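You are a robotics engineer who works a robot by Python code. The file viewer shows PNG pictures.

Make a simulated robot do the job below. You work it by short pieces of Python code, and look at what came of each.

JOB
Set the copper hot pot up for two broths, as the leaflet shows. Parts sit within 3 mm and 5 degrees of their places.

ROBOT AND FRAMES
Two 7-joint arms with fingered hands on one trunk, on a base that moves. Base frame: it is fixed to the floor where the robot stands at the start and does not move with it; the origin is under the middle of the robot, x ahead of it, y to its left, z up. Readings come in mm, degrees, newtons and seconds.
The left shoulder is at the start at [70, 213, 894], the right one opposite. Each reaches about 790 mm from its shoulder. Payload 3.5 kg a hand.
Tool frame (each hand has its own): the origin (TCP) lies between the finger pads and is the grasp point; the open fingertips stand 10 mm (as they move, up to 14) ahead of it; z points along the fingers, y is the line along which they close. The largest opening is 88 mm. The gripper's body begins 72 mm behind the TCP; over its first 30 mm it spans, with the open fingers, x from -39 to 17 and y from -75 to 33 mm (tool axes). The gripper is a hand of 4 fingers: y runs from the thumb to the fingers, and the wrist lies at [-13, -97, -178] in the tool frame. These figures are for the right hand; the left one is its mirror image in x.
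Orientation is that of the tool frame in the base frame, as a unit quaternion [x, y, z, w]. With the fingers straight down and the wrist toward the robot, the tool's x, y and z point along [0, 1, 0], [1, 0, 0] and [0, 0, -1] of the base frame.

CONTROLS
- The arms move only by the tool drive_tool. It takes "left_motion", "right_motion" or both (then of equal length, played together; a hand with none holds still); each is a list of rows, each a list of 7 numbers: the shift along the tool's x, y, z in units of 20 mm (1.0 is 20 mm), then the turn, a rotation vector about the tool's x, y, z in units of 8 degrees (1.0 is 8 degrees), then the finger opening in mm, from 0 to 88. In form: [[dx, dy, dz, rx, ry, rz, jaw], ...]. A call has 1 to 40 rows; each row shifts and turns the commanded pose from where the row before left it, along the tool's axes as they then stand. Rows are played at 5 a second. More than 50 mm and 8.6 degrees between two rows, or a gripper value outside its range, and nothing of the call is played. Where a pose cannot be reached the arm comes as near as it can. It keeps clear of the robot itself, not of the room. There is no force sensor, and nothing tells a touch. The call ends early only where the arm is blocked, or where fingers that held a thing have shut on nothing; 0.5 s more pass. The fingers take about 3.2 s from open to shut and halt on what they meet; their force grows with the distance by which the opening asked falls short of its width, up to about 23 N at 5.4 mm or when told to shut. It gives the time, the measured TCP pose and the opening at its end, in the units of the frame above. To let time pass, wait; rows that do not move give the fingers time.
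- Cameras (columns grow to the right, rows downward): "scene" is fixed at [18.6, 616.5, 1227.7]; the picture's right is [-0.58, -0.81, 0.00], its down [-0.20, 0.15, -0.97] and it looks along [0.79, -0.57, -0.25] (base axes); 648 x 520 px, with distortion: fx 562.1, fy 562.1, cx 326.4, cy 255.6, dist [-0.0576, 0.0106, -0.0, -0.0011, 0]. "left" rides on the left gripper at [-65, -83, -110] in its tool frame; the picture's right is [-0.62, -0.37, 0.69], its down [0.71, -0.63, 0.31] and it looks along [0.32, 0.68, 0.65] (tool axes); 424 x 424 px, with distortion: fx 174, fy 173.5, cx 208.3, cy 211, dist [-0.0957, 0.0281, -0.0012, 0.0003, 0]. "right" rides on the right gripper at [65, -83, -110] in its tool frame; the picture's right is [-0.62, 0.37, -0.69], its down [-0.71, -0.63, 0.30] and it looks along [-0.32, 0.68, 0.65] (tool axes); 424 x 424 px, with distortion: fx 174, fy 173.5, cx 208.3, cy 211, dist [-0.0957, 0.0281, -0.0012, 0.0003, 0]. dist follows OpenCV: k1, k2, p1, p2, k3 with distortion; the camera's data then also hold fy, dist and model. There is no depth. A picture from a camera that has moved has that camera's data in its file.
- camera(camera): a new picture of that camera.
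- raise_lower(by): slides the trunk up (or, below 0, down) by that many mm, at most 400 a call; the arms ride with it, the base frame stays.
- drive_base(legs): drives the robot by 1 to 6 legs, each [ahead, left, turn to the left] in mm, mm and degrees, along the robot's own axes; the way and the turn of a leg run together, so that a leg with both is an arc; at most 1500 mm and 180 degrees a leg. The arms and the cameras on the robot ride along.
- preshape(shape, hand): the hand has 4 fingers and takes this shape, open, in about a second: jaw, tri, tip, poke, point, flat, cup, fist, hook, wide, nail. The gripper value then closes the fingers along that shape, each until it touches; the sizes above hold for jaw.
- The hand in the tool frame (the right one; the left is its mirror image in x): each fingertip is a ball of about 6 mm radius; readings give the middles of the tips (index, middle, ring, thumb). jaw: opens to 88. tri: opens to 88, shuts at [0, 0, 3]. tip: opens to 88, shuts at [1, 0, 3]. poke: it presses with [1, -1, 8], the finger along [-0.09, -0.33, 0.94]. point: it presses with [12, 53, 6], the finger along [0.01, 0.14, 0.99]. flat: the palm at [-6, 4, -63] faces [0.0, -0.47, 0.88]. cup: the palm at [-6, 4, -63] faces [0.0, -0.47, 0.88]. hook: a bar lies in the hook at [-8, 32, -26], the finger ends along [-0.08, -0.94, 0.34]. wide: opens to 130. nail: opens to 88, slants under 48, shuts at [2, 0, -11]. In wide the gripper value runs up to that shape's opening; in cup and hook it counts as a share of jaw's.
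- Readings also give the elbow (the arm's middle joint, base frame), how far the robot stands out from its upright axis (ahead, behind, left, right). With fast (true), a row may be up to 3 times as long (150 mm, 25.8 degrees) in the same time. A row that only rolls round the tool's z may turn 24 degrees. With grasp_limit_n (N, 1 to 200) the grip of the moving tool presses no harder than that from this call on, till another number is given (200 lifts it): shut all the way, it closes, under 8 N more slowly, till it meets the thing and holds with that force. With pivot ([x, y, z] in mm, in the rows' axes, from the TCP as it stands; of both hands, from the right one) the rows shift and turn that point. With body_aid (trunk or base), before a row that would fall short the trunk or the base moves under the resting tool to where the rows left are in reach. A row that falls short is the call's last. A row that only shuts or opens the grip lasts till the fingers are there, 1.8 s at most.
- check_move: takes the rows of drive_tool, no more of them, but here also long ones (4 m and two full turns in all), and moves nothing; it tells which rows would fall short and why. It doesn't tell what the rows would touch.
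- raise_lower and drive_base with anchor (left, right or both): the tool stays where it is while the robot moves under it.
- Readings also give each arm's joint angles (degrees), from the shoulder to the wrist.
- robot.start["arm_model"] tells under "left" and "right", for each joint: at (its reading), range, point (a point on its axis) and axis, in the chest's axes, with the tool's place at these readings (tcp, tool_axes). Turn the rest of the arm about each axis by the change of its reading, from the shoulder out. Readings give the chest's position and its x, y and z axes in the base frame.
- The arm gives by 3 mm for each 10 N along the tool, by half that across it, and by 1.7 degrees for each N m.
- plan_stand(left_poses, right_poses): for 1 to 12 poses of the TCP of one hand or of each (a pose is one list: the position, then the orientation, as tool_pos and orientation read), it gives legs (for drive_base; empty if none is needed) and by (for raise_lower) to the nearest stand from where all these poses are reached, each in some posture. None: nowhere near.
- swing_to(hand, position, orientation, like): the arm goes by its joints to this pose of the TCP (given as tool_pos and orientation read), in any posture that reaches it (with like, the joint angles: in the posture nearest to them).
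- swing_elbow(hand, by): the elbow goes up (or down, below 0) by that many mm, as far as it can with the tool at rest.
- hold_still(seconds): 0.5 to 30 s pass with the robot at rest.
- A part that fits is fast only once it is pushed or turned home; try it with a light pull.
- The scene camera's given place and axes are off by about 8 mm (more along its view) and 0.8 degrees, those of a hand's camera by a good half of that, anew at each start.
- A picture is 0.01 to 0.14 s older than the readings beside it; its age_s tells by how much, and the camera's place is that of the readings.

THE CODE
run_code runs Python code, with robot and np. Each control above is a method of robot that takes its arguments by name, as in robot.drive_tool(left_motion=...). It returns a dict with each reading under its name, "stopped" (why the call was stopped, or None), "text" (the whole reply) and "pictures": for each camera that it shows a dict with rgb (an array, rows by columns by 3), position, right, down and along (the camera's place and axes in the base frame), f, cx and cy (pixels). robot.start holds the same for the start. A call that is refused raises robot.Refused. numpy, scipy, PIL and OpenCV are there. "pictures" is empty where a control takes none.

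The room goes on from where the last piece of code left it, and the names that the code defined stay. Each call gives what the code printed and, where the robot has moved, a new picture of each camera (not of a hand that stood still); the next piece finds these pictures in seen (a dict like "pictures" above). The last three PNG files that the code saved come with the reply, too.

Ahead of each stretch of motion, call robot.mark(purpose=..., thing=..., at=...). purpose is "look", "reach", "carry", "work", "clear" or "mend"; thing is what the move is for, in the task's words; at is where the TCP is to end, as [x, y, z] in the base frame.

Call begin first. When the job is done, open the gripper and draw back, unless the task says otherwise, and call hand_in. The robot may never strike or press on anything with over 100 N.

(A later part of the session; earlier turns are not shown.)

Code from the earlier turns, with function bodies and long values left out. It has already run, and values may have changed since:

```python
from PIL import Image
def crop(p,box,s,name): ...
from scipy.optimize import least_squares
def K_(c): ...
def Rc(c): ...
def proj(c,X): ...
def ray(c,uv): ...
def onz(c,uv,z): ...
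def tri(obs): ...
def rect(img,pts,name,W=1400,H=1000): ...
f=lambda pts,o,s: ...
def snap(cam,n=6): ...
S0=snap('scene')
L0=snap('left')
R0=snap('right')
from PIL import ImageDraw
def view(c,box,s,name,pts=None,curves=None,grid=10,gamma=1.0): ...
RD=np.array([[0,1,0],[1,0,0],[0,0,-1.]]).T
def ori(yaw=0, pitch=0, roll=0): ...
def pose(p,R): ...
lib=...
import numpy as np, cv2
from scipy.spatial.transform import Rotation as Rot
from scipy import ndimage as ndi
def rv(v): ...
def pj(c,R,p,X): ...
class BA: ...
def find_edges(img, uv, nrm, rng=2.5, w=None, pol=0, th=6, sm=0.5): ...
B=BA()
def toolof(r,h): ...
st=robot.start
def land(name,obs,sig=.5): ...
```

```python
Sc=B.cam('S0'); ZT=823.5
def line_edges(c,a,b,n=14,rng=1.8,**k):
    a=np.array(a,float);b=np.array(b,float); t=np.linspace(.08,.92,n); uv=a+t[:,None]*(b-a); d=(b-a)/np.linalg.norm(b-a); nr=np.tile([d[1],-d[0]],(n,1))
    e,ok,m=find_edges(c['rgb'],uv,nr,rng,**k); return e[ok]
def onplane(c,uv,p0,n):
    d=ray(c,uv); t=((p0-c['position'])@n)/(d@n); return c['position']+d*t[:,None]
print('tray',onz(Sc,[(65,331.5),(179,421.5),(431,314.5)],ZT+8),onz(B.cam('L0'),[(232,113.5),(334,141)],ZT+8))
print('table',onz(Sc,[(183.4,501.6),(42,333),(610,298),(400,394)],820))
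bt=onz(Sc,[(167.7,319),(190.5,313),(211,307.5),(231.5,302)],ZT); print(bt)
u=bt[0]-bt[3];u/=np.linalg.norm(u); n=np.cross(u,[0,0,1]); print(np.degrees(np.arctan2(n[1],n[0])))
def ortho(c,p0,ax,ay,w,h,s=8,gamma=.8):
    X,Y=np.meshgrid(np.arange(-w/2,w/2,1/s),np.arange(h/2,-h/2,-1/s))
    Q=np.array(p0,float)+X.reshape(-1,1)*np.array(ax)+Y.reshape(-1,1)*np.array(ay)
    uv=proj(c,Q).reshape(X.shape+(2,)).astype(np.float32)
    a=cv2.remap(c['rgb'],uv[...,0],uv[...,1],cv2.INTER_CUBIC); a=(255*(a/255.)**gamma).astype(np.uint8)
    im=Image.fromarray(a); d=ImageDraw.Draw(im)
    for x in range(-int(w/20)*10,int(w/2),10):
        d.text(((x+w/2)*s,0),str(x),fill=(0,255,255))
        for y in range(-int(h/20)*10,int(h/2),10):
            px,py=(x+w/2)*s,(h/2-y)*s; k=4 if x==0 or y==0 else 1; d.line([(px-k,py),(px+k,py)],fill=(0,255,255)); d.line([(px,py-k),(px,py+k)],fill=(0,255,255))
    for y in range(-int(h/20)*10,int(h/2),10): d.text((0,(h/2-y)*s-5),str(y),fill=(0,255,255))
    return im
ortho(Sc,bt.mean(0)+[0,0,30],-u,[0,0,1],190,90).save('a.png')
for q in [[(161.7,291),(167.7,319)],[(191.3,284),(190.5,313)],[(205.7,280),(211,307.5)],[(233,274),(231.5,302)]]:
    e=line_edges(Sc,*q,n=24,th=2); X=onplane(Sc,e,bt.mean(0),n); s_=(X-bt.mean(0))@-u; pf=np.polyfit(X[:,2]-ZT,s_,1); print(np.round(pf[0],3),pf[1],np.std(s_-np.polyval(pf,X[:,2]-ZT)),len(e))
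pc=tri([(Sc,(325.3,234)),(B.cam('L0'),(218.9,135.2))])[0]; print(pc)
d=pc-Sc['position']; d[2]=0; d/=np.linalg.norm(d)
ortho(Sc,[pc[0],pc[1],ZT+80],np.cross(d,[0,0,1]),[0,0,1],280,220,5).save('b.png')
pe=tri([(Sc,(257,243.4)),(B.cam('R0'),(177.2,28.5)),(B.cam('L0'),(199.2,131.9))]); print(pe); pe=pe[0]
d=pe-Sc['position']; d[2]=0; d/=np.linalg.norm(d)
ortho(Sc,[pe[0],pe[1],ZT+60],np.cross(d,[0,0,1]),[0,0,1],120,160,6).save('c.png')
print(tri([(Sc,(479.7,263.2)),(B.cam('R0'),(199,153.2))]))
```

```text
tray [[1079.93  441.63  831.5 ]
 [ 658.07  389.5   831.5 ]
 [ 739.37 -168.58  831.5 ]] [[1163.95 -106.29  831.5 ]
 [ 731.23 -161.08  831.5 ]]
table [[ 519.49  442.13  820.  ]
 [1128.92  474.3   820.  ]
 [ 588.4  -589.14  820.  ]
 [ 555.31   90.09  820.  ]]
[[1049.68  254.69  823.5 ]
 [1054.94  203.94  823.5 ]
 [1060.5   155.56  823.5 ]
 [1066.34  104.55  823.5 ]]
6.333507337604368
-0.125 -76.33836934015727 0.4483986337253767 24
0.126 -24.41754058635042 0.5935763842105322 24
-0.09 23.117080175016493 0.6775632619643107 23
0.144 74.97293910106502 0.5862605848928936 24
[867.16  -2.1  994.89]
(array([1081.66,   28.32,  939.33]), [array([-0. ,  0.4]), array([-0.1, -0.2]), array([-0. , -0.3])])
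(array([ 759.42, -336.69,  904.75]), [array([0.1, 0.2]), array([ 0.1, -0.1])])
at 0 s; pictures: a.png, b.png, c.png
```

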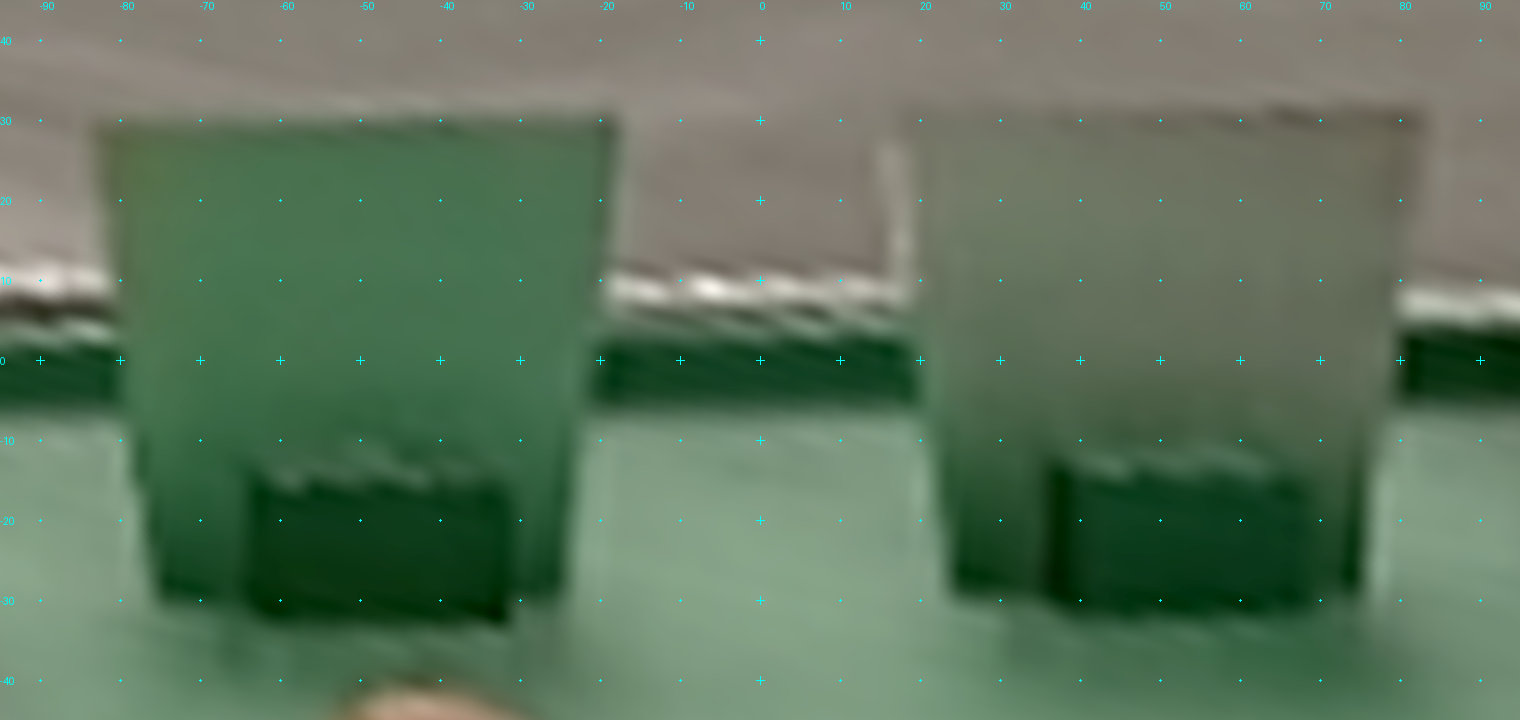

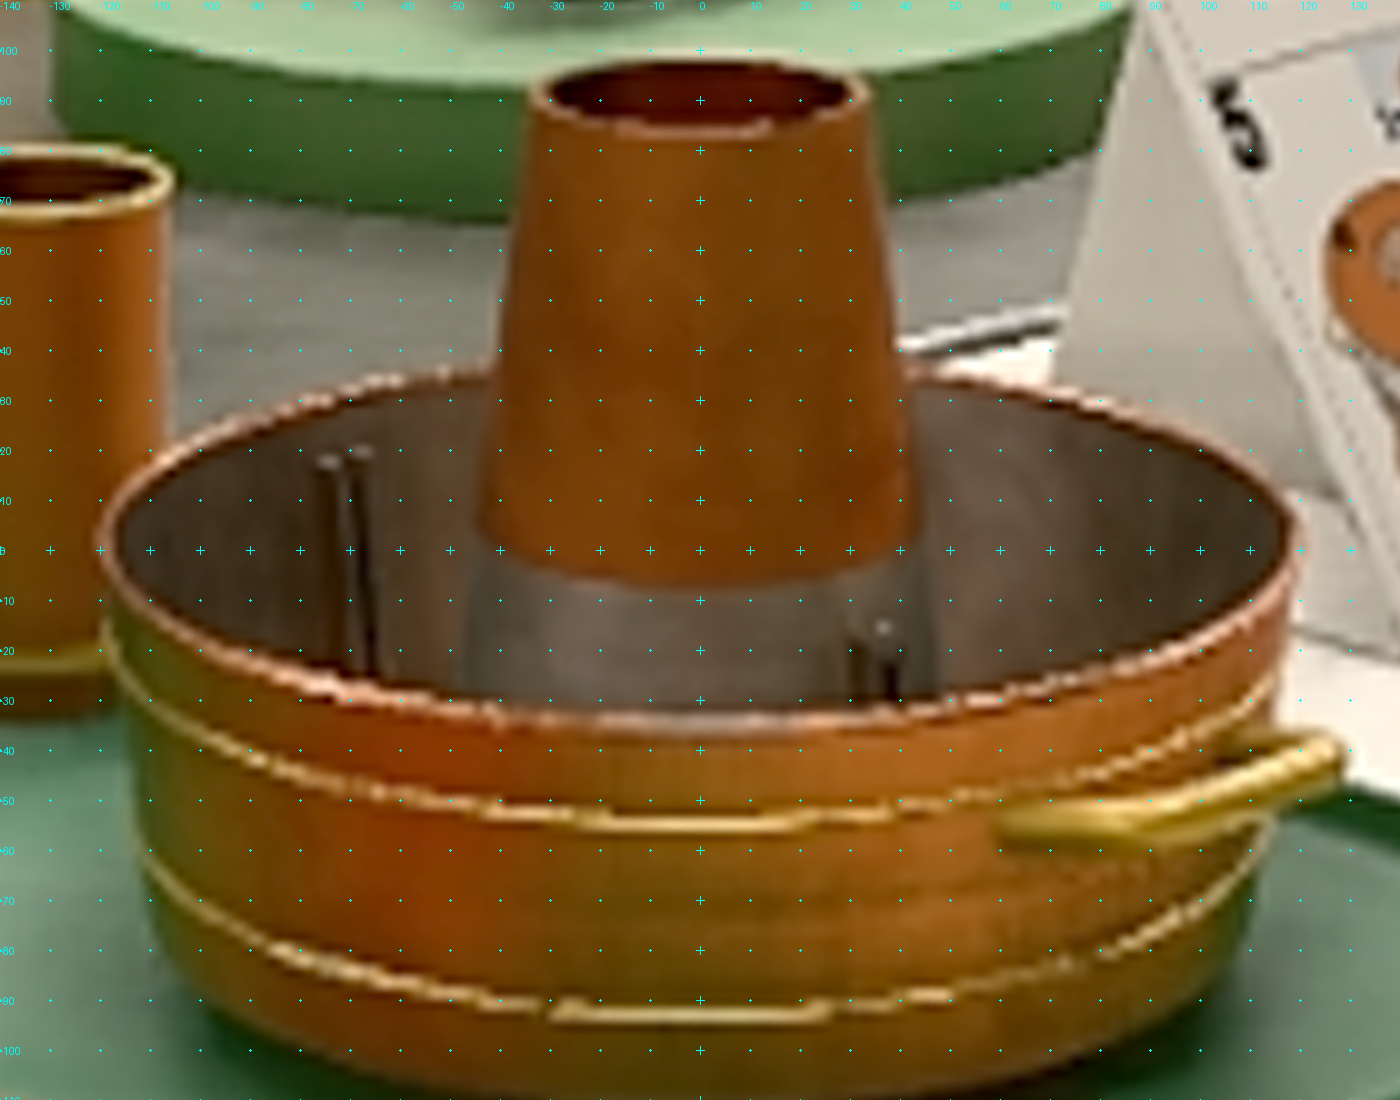

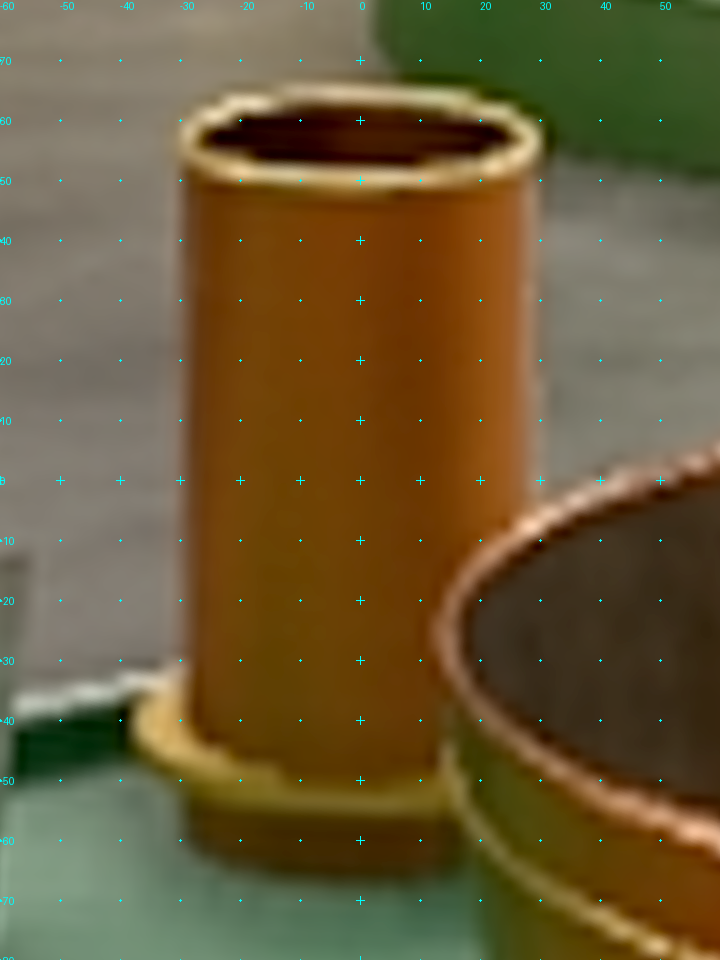

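```python
AM=st['arm_model']
def fk(h,q,full=False):
    m=AM[h]; R=np.eye(3); t=np.zeros(3); ps=[];ax=[]
    for i in range(7):
        a=np.array(m['axis'][i]); a=a/np.linalg.norm(a); p=np.array(m['point'][i]); ps.append(R@p+t); ax.append(R@a)
        Ri=rv(a*(q[i]-m['at'][i])); t=R@(p-Ri@p)+t; R=R@Ri
    P_=R@np.array(m['tcp'])+t; Rt=R@np.array(m['tool_axes']).T
    return (P_,Rt,np.array(ps),np.array(ax)) if full else (P_,Rt)
def ik(h,p,R,q0,it=60):
    lim=np.array(AM[h]['range']); q=np.array(q0,float); mid=lim.mean(1); half=(lim[:,1]-lim[:,0])/2
    for k in range(it):
        P_,Rt,ps,ax=fk(h,q,True)
        e=np.r_[(p-P_)/200,Rot.from_matrix(R@Rt.T).as_rotvec()]
        J=np.r_[np.cross(ax,P_-ps).T/200,ax.T]
        Ji=J.T@np.linalg.inv(J@J.T+1e-3*np.eye(6)); x=(q-mid)/half
        dq=Ji@e+(np.eye(7)-np.linalg.pinv(J)@J)@(-.3*x**5)*(k<it-10)
        dq*=min(1,.3/np.abs(dq).max()); q=np.clip(q+np.degrees(dq),lim[:,0],lim[:,1])
    return q,np.linalg.norm(e)
def Rz(a): return Rot.from_euler('z',a,degrees=True).as_matrix()
SH={'left':np.array([67.8,213.8,0]),'right':np.array([67.8,-211.9,0])}
WR={'left':np.array([13,-97,-178.]),'right':np.array([-13,-97,-178.])}
def tochest(b,p,R): Rb=Rz(b[2]); return Rb.T@(np.array(p,float)-[b[0],b[1],b[3]]),Rb.T@R
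def wd(h,b,p,R): p,R=tochest(b,p,R); return np.linalg.norm(p+R@WR[h]-SH[h])
for e in (2,10,20,30,40):
    q=list(AM['left']['at']);q[3]=e; print(e,np.linalg.norm(fk('left',q,True)[2][5]-SH['left']))
def ev(b,L):
    for n,h,p,R in L:
        best=None
        for q0 in ([60,30,0,60,0,0,0],[60,50,60,60,0,-40,0],[60,50,-60,60,0,-40,0],[120,10,0,40,0,-70,0]):
            q,e=ik(h,*tochest(b,p,R),q0); lim=np.array(AM[h]['range']); mg=np.minimum(q-lim[:,0],lim[:,1]-q).min()
            if best is None or (e>.01,-mg)<(best[1]>.01,-best[2]): best=(q,e,mg)
        el=Rz(b[2])@fk(h,best[0],True)[2][3]+[b[0],b[1],b[3]]
        print(n,h,'wd %.0f'%wd(h,b,p,R),best[0].round(0),'err %.3f mg %.0f'%best[1:],'elbow',el.round(0))
LA=[('Gp','left',(1030,340,858),ori(10)),('Gq0','left',(759,-337,918),ori(7)),('Gq90','left',(759,-337,918),ori(-83)),
('Pp','left',(867,-2,975),ori(20)),('Pq','left',(759,-337,1060),ori(-73)),
('D1','left',(1052,229,872),ori(7)),('D2','left',(1063,122,872),ori(7)),('DL','left',(754,-260,945),ori(4)),('DR','left',(765,-424,945),ori(4)),('DRh','left',(765,-424,1050),ori(4)),
('E','left',(1082,28,922),ori(0)),('Eq','left',(759,-337,1185),ori(-45))]
for b in [(265,-30,-50,1130),(262,0,-35,1130)]:
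    print(b); ev(b,LA)
```

```text
2 587.6089770786659
10 589.4939681725768
20 587.8163745629224
30 581.6703002077965
40 571.1026865105965
(265, -30, -50, 1130)
Gp left wd 547 [118.  67. -69.  48. -43.  -4.  20.] err 0.000 mg 41 elbow [ 742.  174. 1163.]
Gq0 left wd 436 [127.  -3.  30.  90.  60. -14.  47.] err 0.000 mg 20 elbow [ 609. -157. 1286.]
Gq90 left wd 413 [119.  44.  51. 101.  34.  -1. -64.] err 0.000 mg 43 elbow [ 751.   16. 1224.]
Pp left wd 310 [147.  -6. -45. 128.  -4.  -0.  40.] err 0.000 mg 16 elbow [ 580.  -85. 1368.]
Pq left wd 415 [133.  41.  60.  98.  54. -11. -51.] err 0.000 mg 30 elbow [ 724.   27. 1284.]
D1 left wd 519 [121.  50. -63.  65. -34.  -3.  17.] err 0.000 mg 49 elbow [ 756.   97. 1207.]
D2 left wd 504 [116.  36. -57.  72. -28.  -1.  26.] err 0.000 mg 54 elbow [ 754.   18. 1216.]
DL left wd 360 [139.   6.  29. 113.  58.  -7.  50.] err 0.000 mg 26 elbow [ 623.  -95. 1336.]
DR left wd 512 [118. -15.  25.  59.  62. -28.  31.] err 0.000 mg 8 elbow [ 573. -201. 1240.]
DRh left wd 521 [129. -19.  17.  55.  60. -45.  25.] err 0.000 mg 4 elbow [ 543. -189. 1283.]
E left wd 514 [119.  27. -54.  68. -28. -10.  28.] err 0.000 mg 50 elbow [ 739.  -18. 1238.]
Eq left wd 453 [152.  21.  48.  84.  63. -25. -26.] err 0.000 mg 18 elbow [ 633.   -4. 1372.]
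(262, 0, -35, 1130)
Gp left wd 539 [112.  44. -47.  56. -29.  -8.  15.] err 0.000 mg 54 elbow [ 722.  209. 1187.]
Gq0 left wd 522 [112. -23.  36.  49.  69. -22.  24.] err 0.111 mg 0 elbow [ 574. -117. 1206.]
Gq90 left wd 494 [111.  13.  54.  76.  28. -13. -63.] err 0.000 mg 36 elbow [ 695.   14. 1219.]
Pp left wd 368 [146.  21.  16. 111.  54.  -3.  31.] err 0.000 mg 24 elbow [ 642.  116. 1347.]
Pq left wd 495 [125.  12.  61.  73.  43. -22. -53.] err 0.000 mg 35 elbow [ 663.   23. 1289.]
D1 left wd 529 [112.  30. -45.  62. -26.  -8.  22.] err 0.000 mg 53 elbow [ 727.  137. 1204.]
D2 left wd 531 [117.  31. -11.  63.   8. -13.   3.] err 0.000 mg 53 elbow [ 723.  131. 1218.]
DL left wd 446 [127. -10.  42.  86.  64. -12.  36.] err 0.000 mg 13 elbow [ 598.  -59. 1289.]
DR left wd 599 [102. -23. -10.  26.  39. -60.  43.] err 0.954 mg 0 elbow [ 600. -111. 1162.]
DRh left wd 607 [107. -23. -25.  12.  -1. -81.  71.] err 0.709 mg 0 elbow [ 603. -105. 1187.]
E left wd 554 [115.  24.  -5.  52.  12. -24.   1.] err 0.000 mg 47 elbow [ 720.   89. 1217.]
Eq left wd 527 [141.  -6.  48.  55.  54. -38. -29.] err 0.000 mg 17 elbow [ 574.  -19. 1345.]
at 0 s; pictures: none, as the robot has not moved
```

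```python
last=dict(st); cnt=[0]
def upd(r,show=True):
    last.update({k:v for k,v in r.items() if k!='pictures'})
    if show:
        print('stopped',r['stopped']); print('\n'.join(l for l in r['text'].split('\n') if not any(k in l for k in('chest axes','shape'))))
    return r
def grab(*cams,n=5):
    cnt[0]+=1; out=[]
    for c in cams:
        nm=c[0].upper()+str(cnt[0]); p=snap(c,{'left':10,'right':4,'scene':2}[c]); B.pic(nm,c,p,None if c=='scene' else toolof(last,c)); B.pics[nm]['read']=dict(last); out.append(nm)
    print('pics',out); return out
robot.mark(purpose='reach',thing='grate',at=[1030,340,858])
r=upd(robot.raise_lower(by=320,anchor='both'))
if r['stopped'] is None and r['left_tool_pos'][2]>1100 and r['right_tool_pos'][2]>1050:
    r=upd(robot.drive_base(legs=[[262,-65,0]]))
grab('scene','left','right')
```

```text
stopped None
time_s: 5.2
left_tool_pos: [558.5, 70.5, 1120.2]
left_orientation: [0.707, 0.708, -0.001, -0.002]
left_gripper_width: 87.3
left_fingertips: [[-4.5, 48.2, 1.9], [9.6, 50.1, 2.8], [22.5, 50.2, 0.4], [0.0, -49.8, 1.2]]
left_joint angles: [152.5, -5.8, 23.0, 101.0, 18.9, -15.0, 10.3]
left_elbow: [228.6, 173.1, 1460.0]
right_tool_pos: [417.8, -374.7, 1082.5]
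right_orientation: [0.707, 0.707, -0.001, -0.002]
right_gripper_width: 87.6
right_fingertips: [[5.8, 48.9, 2.0], [-8.2, 50.0, 3.2], [-23.0, 50.5, -0.1], [0.0, -49.7, 1.1]]
right_joint angles: [139.7, -8.9, -67.1, 126.3, -65.9, 1.8, -24.4]
right_elbow: [272.0, -193.0, 1428.3]
trunk travel left (down, up): [-777.0, 63.0]
robot x, y, heading: [-0.6, -3.0, -0.4]
stands out: [621.0, 265.0, 270.0, 437.0]
chest position: [3.9, -0.3, 1212.3]
stopped None
time_s: 7.8
left_tool_pos: [821.9, 1.5, 1119.1]
left_orientation: [0.708, 0.707, -0.001, -0.002]
left_gripper_width: 87.3
left_fingertips: [[-4.5, 48.2, 1.9], [9.6, 50.1, 2.8], [22.5, 50.2, 0.4], [0.0, -49.8, 1.2]]
left_joint angles: [152.4, -5.9, 22.9, 100.7, 18.9, -15.1, 10.2]
left_elbow: [491.7, 106.5, 1459.4]
right_tool_pos: [680.1, -442.4, 1083.6]
right_orientation: [0.707, 0.707, -0.001, -0.002]
right_gripper_width: 87.6
right_fingertips: [[5.8, 48.9, 2.0], [-8.2, 50.0, 3.2], [-23.0, 50.5, -0.1], [0.0, -49.7, 1.1]]
right_joint angles: [139.7, -9.0, -67.1, 126.2, -65.9, 1.7, -24.3]
right_elbow: [531.1, -259.2, 1431.2]
trunk travel left (down, up): [-775.0, 65.0]
robot x, y, heading: [263.1, -65.9, -0.3]
stands out: [624.0, 265.0, 270.0, 437.0]
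chest position: [266.3, -67.4, 1212.5]
pics ['S1', 'L1', 'R1']
at 8 s; pictures: scene, right, left
```

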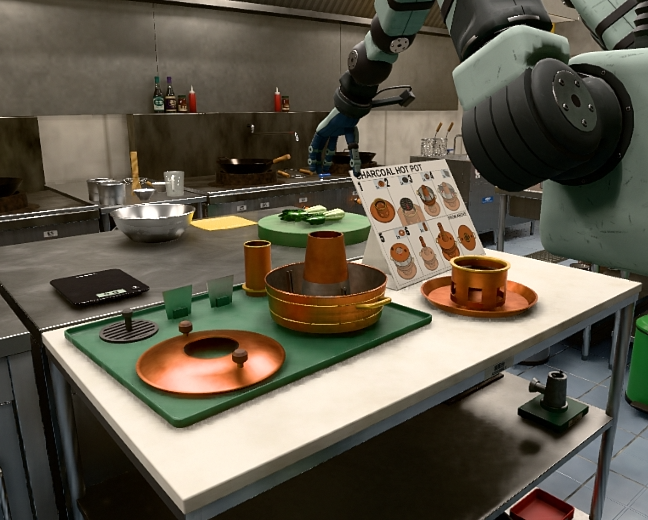

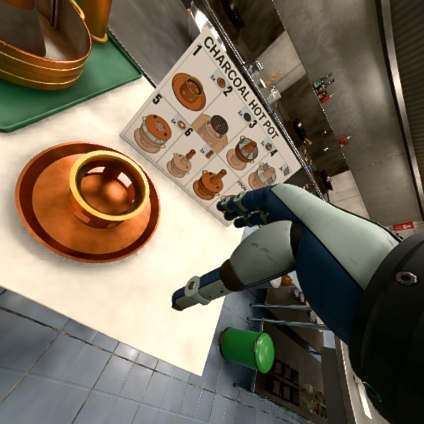

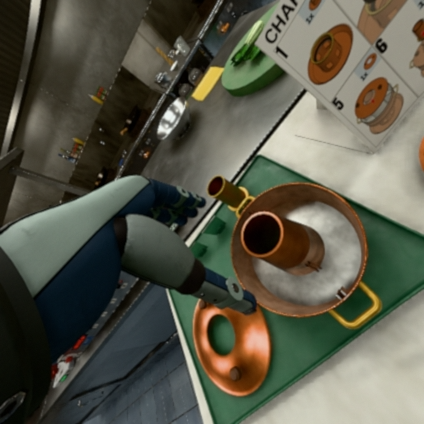

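```python
view(B.cam('L1'),(180,160,400,345),6.5,'a.png',gamma=.7)
view(B.cam('R1'),(5,130,175,275),7,'b.png',gamma=.7)
def leaf_frame():
    o=B.v['leafTL']; ax=B.v['leafTR']-o; ay=o-B.v['leafBL']; W=np.linalg.norm(ax);H=np.linalg.norm(ay); return o+ax/2-ay/2,ax/W,ay/H,W,H
o,ax,ay,W,H=leaf_frame(); print(o,ax,ay,W,H)
ortho(B.cam('R1'),o,ax,ay,W+20,H+20,3.4).save('c.png')
```

```text
[1021.37 -432.98  956.1 ] [ 0.16 -0.99  0.  ] [0.49 0.1  0.87] 417.53983642747284 304.1879294140269
at 8 s; pictures: a.png, b.png, c.png
```

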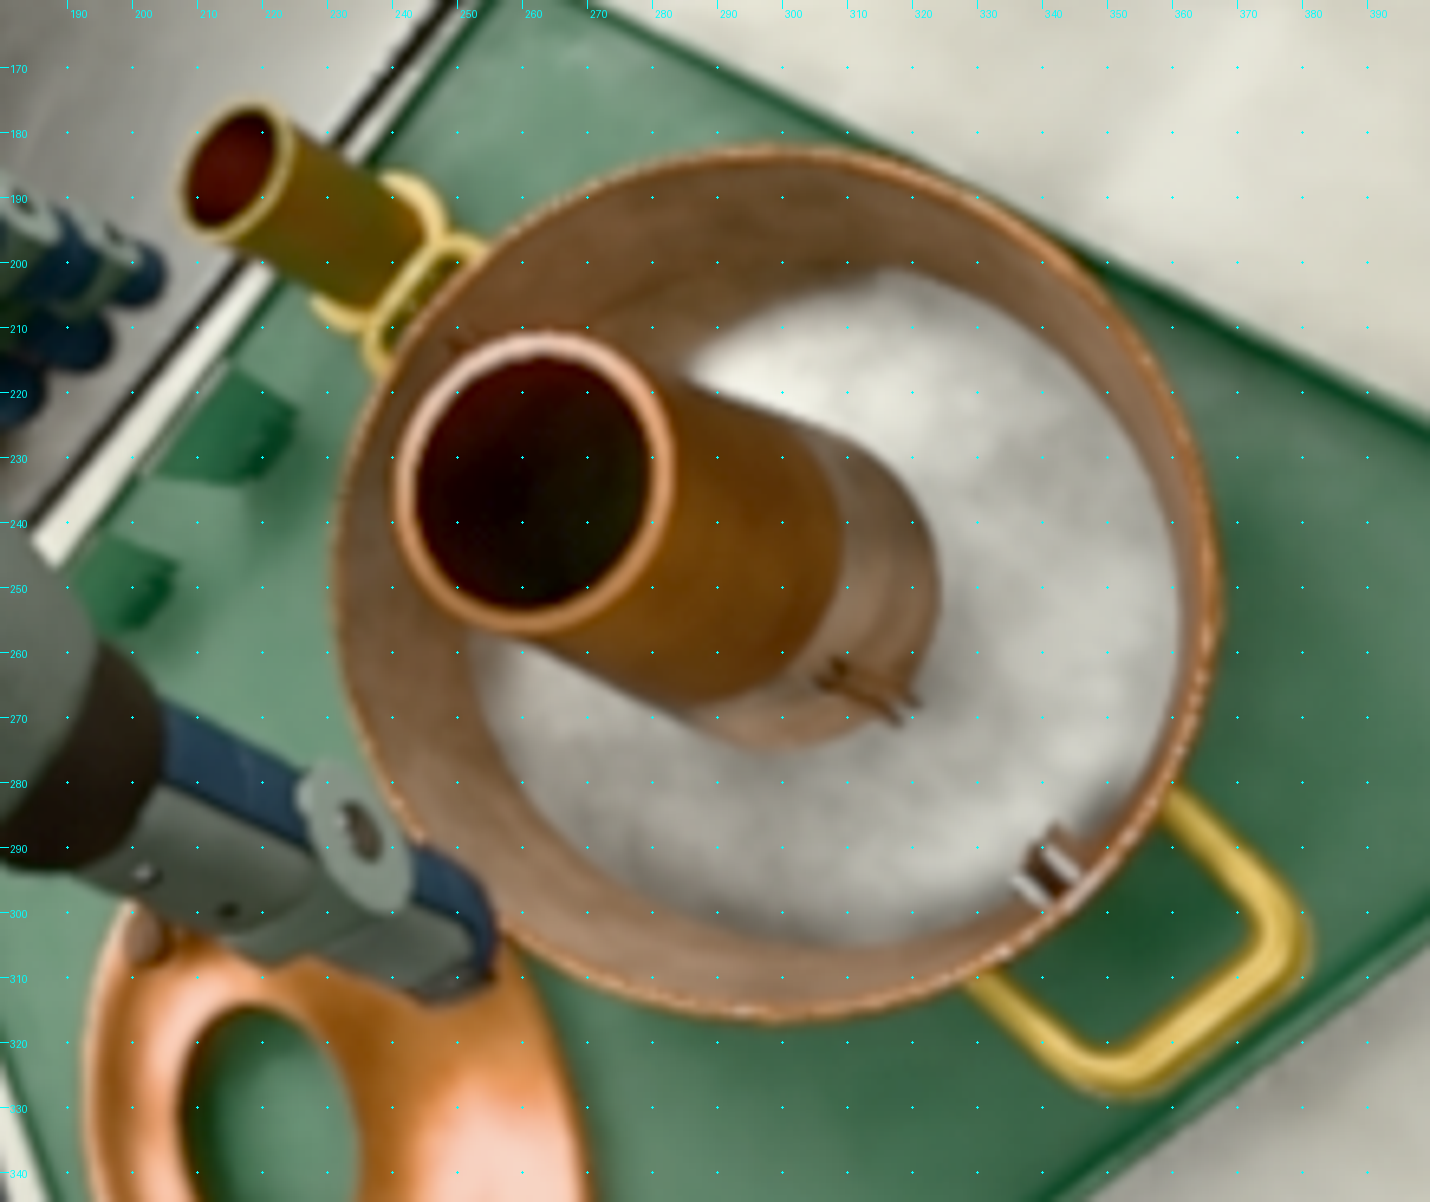

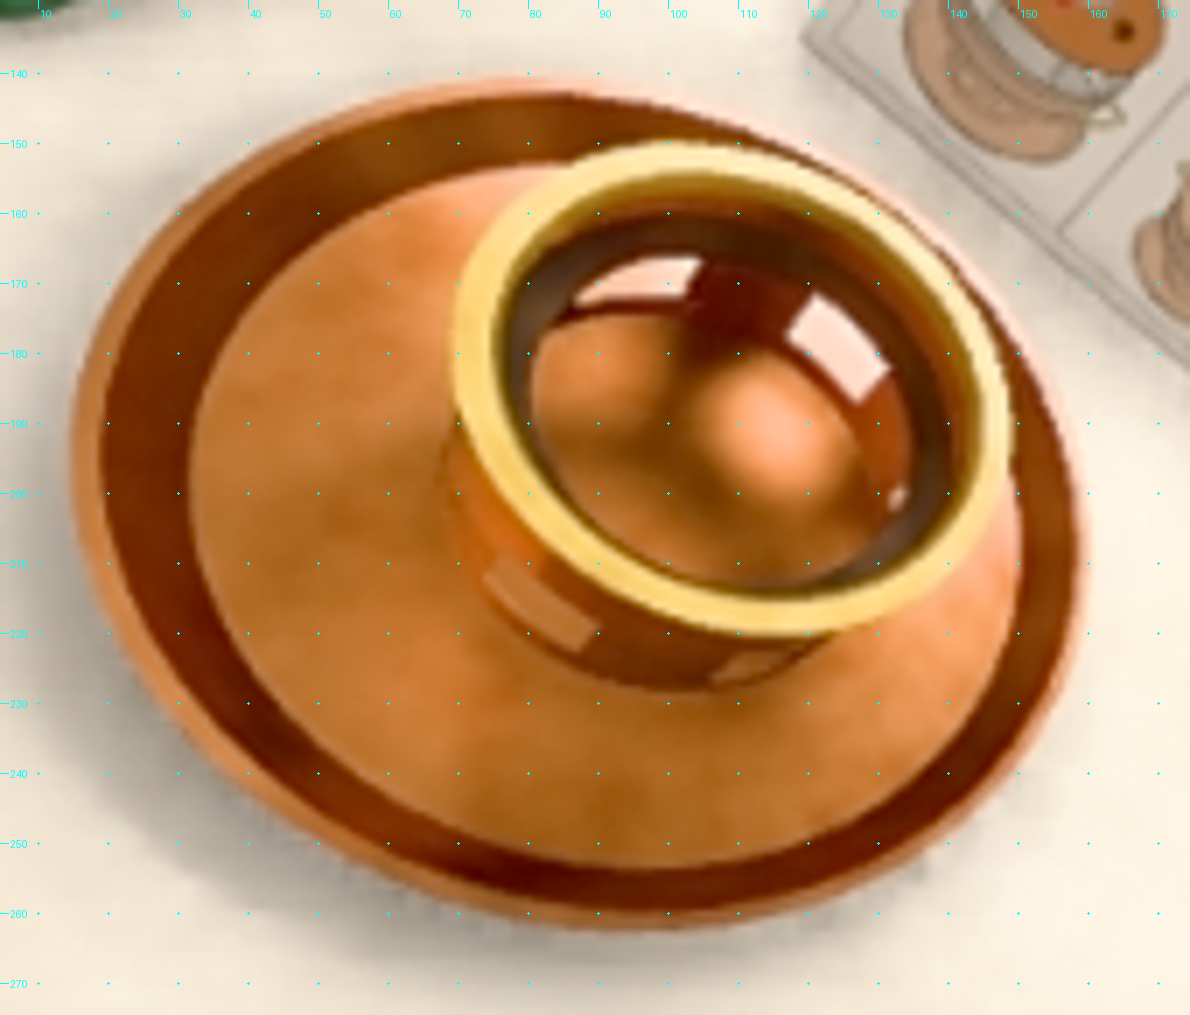

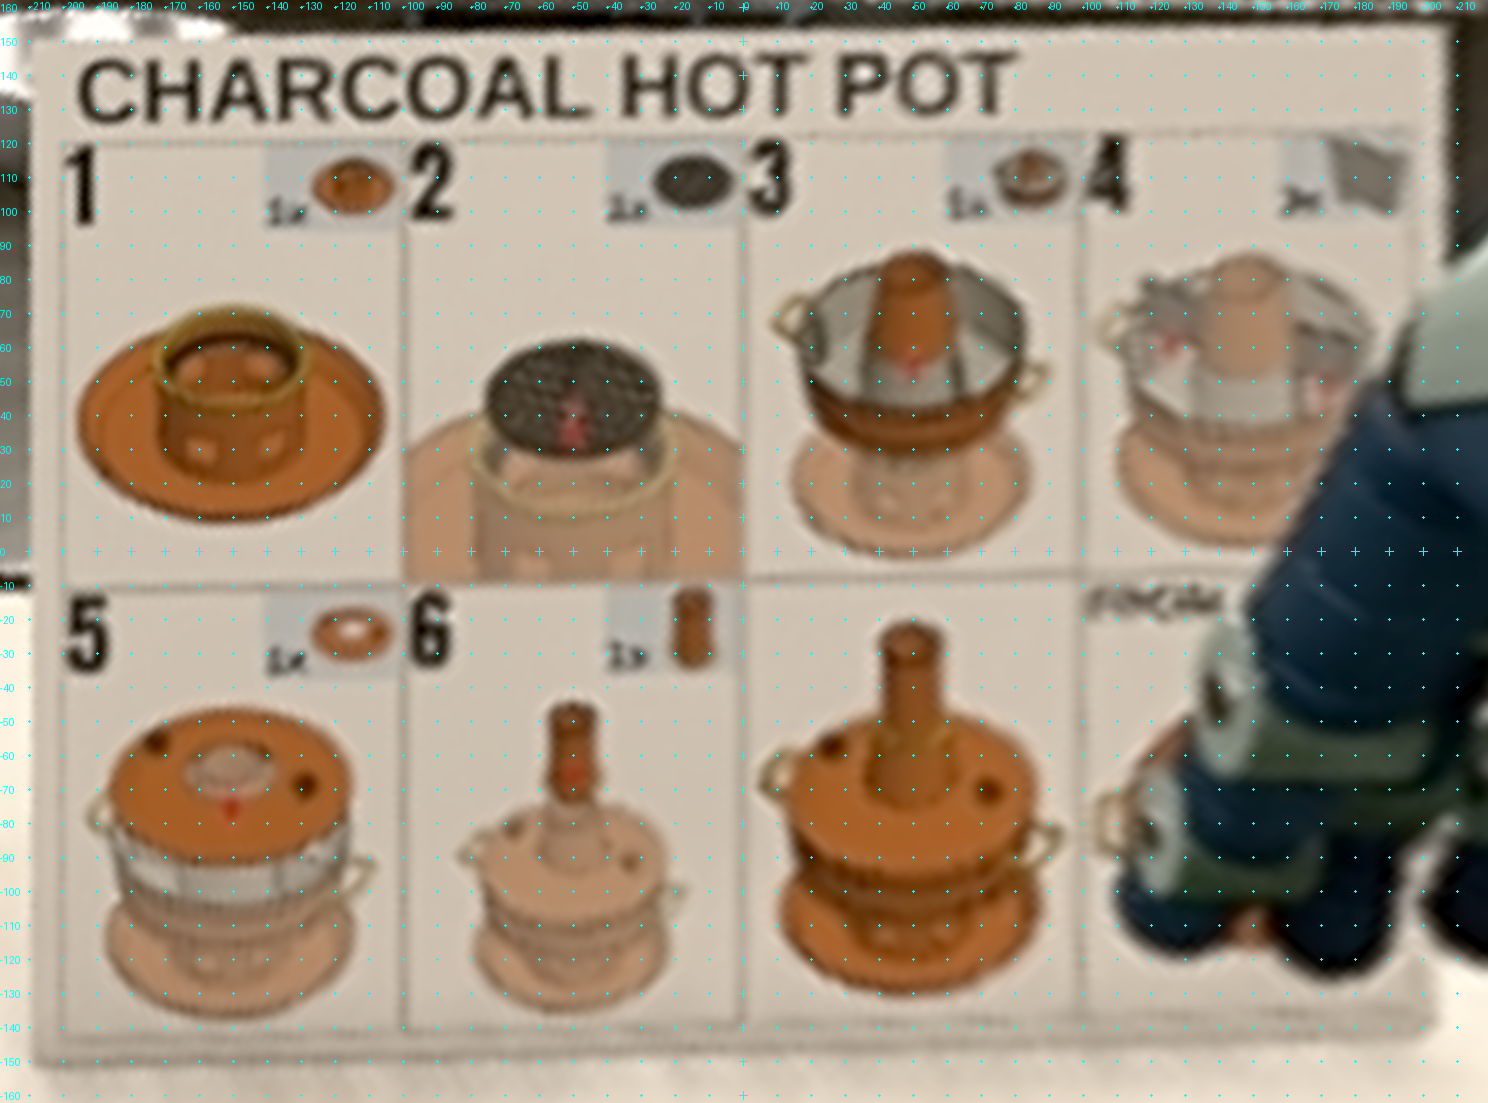

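```python
o,ax,ay,W,H=leaf_frame(); ay=ay-ax*(ay@ax); ay/=np.linalg.norm(ay); LR0=np.c_[ax,ay,np.cross(ax,ay)]; LO=o.copy()
B.add('leaf',np.zeros(3),[5,5,30])
def leafpt(xy):
    e=B.v['leaf']; xy=np.atleast_2d(xy); return LO+np.c_[xy,e[2]+xy@np.radians(e[:2])]@LR0.T
def sample(n,Q,shape):
    uv=B.proj(n,Q).reshape(shape+(2,)).astype(np.float32); im=B.pics[n]['c']['rgb'].astype(np.float32)
    ok=(uv[...,0]>1)&(uv[...,1]>1)&(uv[...,0]<im.shape[1]-2)&(uv[...,1]<im.shape[0]-2)
    return cv2.remap(im,uv[...,0],uv[...,1],cv2.INTER_CUBIC),ok
def lpatch(n,xy,hw):
    X,Y=np.meshgrid(np.arange(-hw,hw+.1,1.),np.arange(-hw,hw+.1,1.)); a,ok=sample(n,leafpt(np.c_[X.ravel(),Y.ravel()]+xy),X.shape)
    return cv2.GaussianBlur(a.mean(2),(0,0),2.0),ok
PXY=[(x,y) for x in(-150,-50,50,150) for y in(45,-85)]+[(-105,100),(-5,100),(95,100),(-105,-25),(-15,-30),(-175,-30),(-170,115)]
def match_leaf(n,ref='S1',srch=12,sig=.25):
    k=0
    for i,xy in enumerate(PXY):
        xy=np.array(xy,float); hw=40 if i<8 else 27; nm='lp%d'%i
        if nm not in B.v:
            B.add(nm,xy,50); PREF[nm]=B.proj(ref,leafpt(xy))[0]; B.pt(nm,ref,['leaf',nm],lambda nm=nm:leafpt(B.v[nm]),PREF[nm],sig)
        c=least_squares(lambda z:B.proj(ref,leafpt(z))[0]-PREF[nm],B.v[nm]).x
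        if ((leafpt(c)[0]-B.Rp(n)[1])@B.Rp(n)[0][2])<50: continue
        t,_=lpatch(ref,c,hw); a,ok=lpatch(n,c,hw+srch); B.obs.pop((nm,n),None)
        if not ok[srch-2:-srch+2,srch-2:-srch+2].all(): continue
        m=cv2.matchTemplate(a,t,cv2.TM_CCOEFF_NORMED); j,i_=np.unravel_index(m.argmax(),m.shape)
        if m.max()<.93 or min(j,i_)==0 or max(j,i_)==2*srch: continue
        sub=lambda a,b,c:.5*(a-c)/(a-2*b+c)
        d=np.array([i_-srch+sub(*m[j,i_-1:i_+2]),j-srch+sub(*m[j-1:j+2,i_])])
        B.pt(nm,n,['leaf',nm],lambda nm=nm:leafpt(B.v[nm]),B.proj(n,leafpt(c+d))[0],sig); k+=1
    return k
PREF={}
for rep in range(2):
    print([match_leaf(n) for n in('L0','R0','L1','R1')]); B.solve(8)
B.show('c_scene','c_left','c_right','leaf','n_L0','n_L1','n_R0','n_R1'); B.report()
print(tri([(B.cam('S0'),(325.3,234)),(B.cam('L0'),(218.9,135.2)),(B.cam('L1'),(261.4,233.8))]))
print(tri([(B.cam('S0'),(479.7,263.2)),(B.cam('R0'),(199,153.2)),(B.cam('R1'),(111,184.8))]))
print(tri([(B.cam('S0'),(257,243.4)),(B.cam('R0'),(177.2,28.5)),(B.cam('L0'),(199.2,131.9)),(B.cam('L1'),(215.1,185.7))]))
```

```text
[3, 13, 4, 12]
[3, 13, 4, 12]
c_scene [ 0.21 -0.47 -0.22 -0.72  2.   -0.46] +- [0.17 0.19 0.24 2.8  2.58 5.17]
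c_left [ 0.47  0.18  0.38  0.46 -0.99  7.46] +- [0.2  0.25 0.21 1.62 2.54 2.44]
c_right [ 0.39  0.23  0.06 -1.67  0.   -2.28] +- [0.23 0.21 0.22 2.26 2.27 2.82]
leaf [-0.86 -0.27  1.88] +- [0.33 0.31 3.24]
n_L0 [ 0.03  0.04 -0.   -0.04 -0.01 -0.03] +- [0.09 0.09 0.09 0.25 0.25 0.25]
n_L1 [-0.03 -0.04  0.04  0.05 -0.    0.03] +- [0.09 0.09 0.09 0.25 0.25 0.25]
n_R0 [-0.01 -0.01 -0.01  0.02  0.    0.01] +- [0.09 0.08 0.08 0.25 0.25 0.25]
n_R1 [ 0.01  0.03 -0.   -0.03  0.   -0.02] +- [0.09 0.09 0.09 0.25 0.25 0.25]
(array([865.04,  -2.07, 994.95]), [array([0.3, 0. ]), array([0.1, 0.2]), array([-0.5, -0.2])])
(array([ 756.28, -334.13,  905.4 ]), [array([0.6, 0.5]), array([ 0.1, -0.2]), array([ 0.4, -0.6])])
(array([1078.15,   29.02,  939.97]), [array([0. , 0.2]), array([0.2, 0.2]), array([-0.3, -0.1]), array([0.2, 0.4])])
at 8 s; pictures: none, as the robot has not moved
```

```python
def oR(o): e=B.v[o]; return rv([e[3],e[4],0])@rv([0,0,e[5]])
def oX(o,X): return B.v[o][:3]+np.atleast_2d(X)@oR(o).T
def circ(o,c,t): r,h=B.v[c]; return oX(o,np.c_[r*np.cos(t),r*np.sin(t),np.full(len(t),h)])
CUR={}
def fitc(n,o,c,rng=2.,keep=None,pol=0,w=None,th=5,N=72,sig=.35,bias=.3):
    CUR[(n,o,c)]=dict(keep=keep,pol=pol,w=w,th=th,N=N,sig=sig,bias=bias)
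    t=np.linspace(0,2*np.pi,N,endpoint=False); uv=B.proj(n,circ(o,c,t)); d=B.proj(n,circ(o,c,t+.001))-uv; L=np.linalg.norm(d,axis=1); d/=L[:,None]
    nr=np.c_[d[:,1],-d[:,0]]; nr*=np.sign(((uv-uv.mean(0))*nr).sum())
    e,ok,m=find_edges(B.pics[n]['c']['rgb'],uv,nr,rng,w=w,pol=pol,th=th)
    if keep is not None:
        v=B.Rp(n)[1]-B.v[o][:3]; a=(np.degrees(t)+B.v[o][5]-np.degrees(np.arctan2(v[1],v[0]))+180)%360-180
        ok&=keep(uv[:,0],uv[:,1],a)
    sg=sig*max(1,(2/(L.mean()*1000*2*np.pi/N))**.5)
    t,e,nr=t[ok],e[ok],nr[ok]; b='b_%s_%s'%(n,c)
    if b not in B.v: B.add(b,0,bias)
    B.obs[(o+c,n)]=(B.cdeps(n)+[o,c,b],lambda:(((B.proj(n,circ(o,c,t))-e)*nr).sum(1)+B.v[b][0])/sg); EP[(n,o,c)]=e
EP={}
def refit(rng=1.5,sel=lambda k:True):
    for k,kw in list(CUR.items()):
        if sel(k): fitc(*k,rng=rng,**kw)
def showfit(n,box,s,name,gamma=.7,extra=[]):
    t=np.linspace(0,2*np.pi,90); ks=[k for k in CUR if k[0]==n]
    view(B.cam(n),box,s,name,curves=[circ(k[1],k[2],t) for k in ks]+extra,gamma=gamma)
    im=Image.open(name); d=ImageDraw.Draw(im)
    for k in ks:
        for u,v in EP[k]: x,y=(u-box[0]+.5)*s-.5,(v-box[1]+.5)*s-.5; d.ellipse([x-1.5,y-1.5,x+1.5,y+1.5],fill=(0,255,0))
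    im.save(name)
FL=[100,100,100,.01,.01,.001]
B.add('stand',[756.3,-334.1,905.4,0,0,0],FL); B.add('pot',[865,-2,995,0,0,0],FL); B.add('ext',[1078,29,940,0,0,0],FL); B.add('lid',[815,270,826,0,0,0],FL); B.add('grate',list(onz(B.cam('S0'),[(128.4,329.8)],827)[0])+[0,0,0],FL)
B.add('st_in',[53,0],[20,.001]); B.add('st_dish_in',[121,-65],20); B.add('st_dish_fl',[108,-82],20);B.add('st_out',[61.5,-1],[20,2])
B.add('ch_in',[30.5,0],[20,.001]); B.add('ch_out',[34,0],[20,.3]); B.add('rim_in',[117,-90],20); B.add('rim_out',[120,-90],20)
B.add('ex_in',[26,0],[20,.001]); B.add('lid_out',[120,0],[20,.001]); B.add('lid_in',[45,18],20); B.add('gr_out',[51,0],[20,.001])
t=np.linspace(0,2*np.pi,90)
allc=lambda:[circ(o,c,t) for o,cs in dict(stand=['st_in','st_out','st_dish_in','st_dish_fl'],pot=['ch_in','rim_in'],ext=['ex_in'],lid=['lid_out','lid_in'],grate=['gr_out']).items() for c in cs]
view(B.cam('S0'),(85,220,550,405),3.4,'a.png',curves=allc(),grid=50)
view(B.cam('L1'),(180,160,400,424),5,'b.png',curves=allc())
view(B.cam('R1'),(0,0,175,275),5,'c.png',curves=allc())
```

```text
at 8 s; pictures: a.png, b.png, c.png
```

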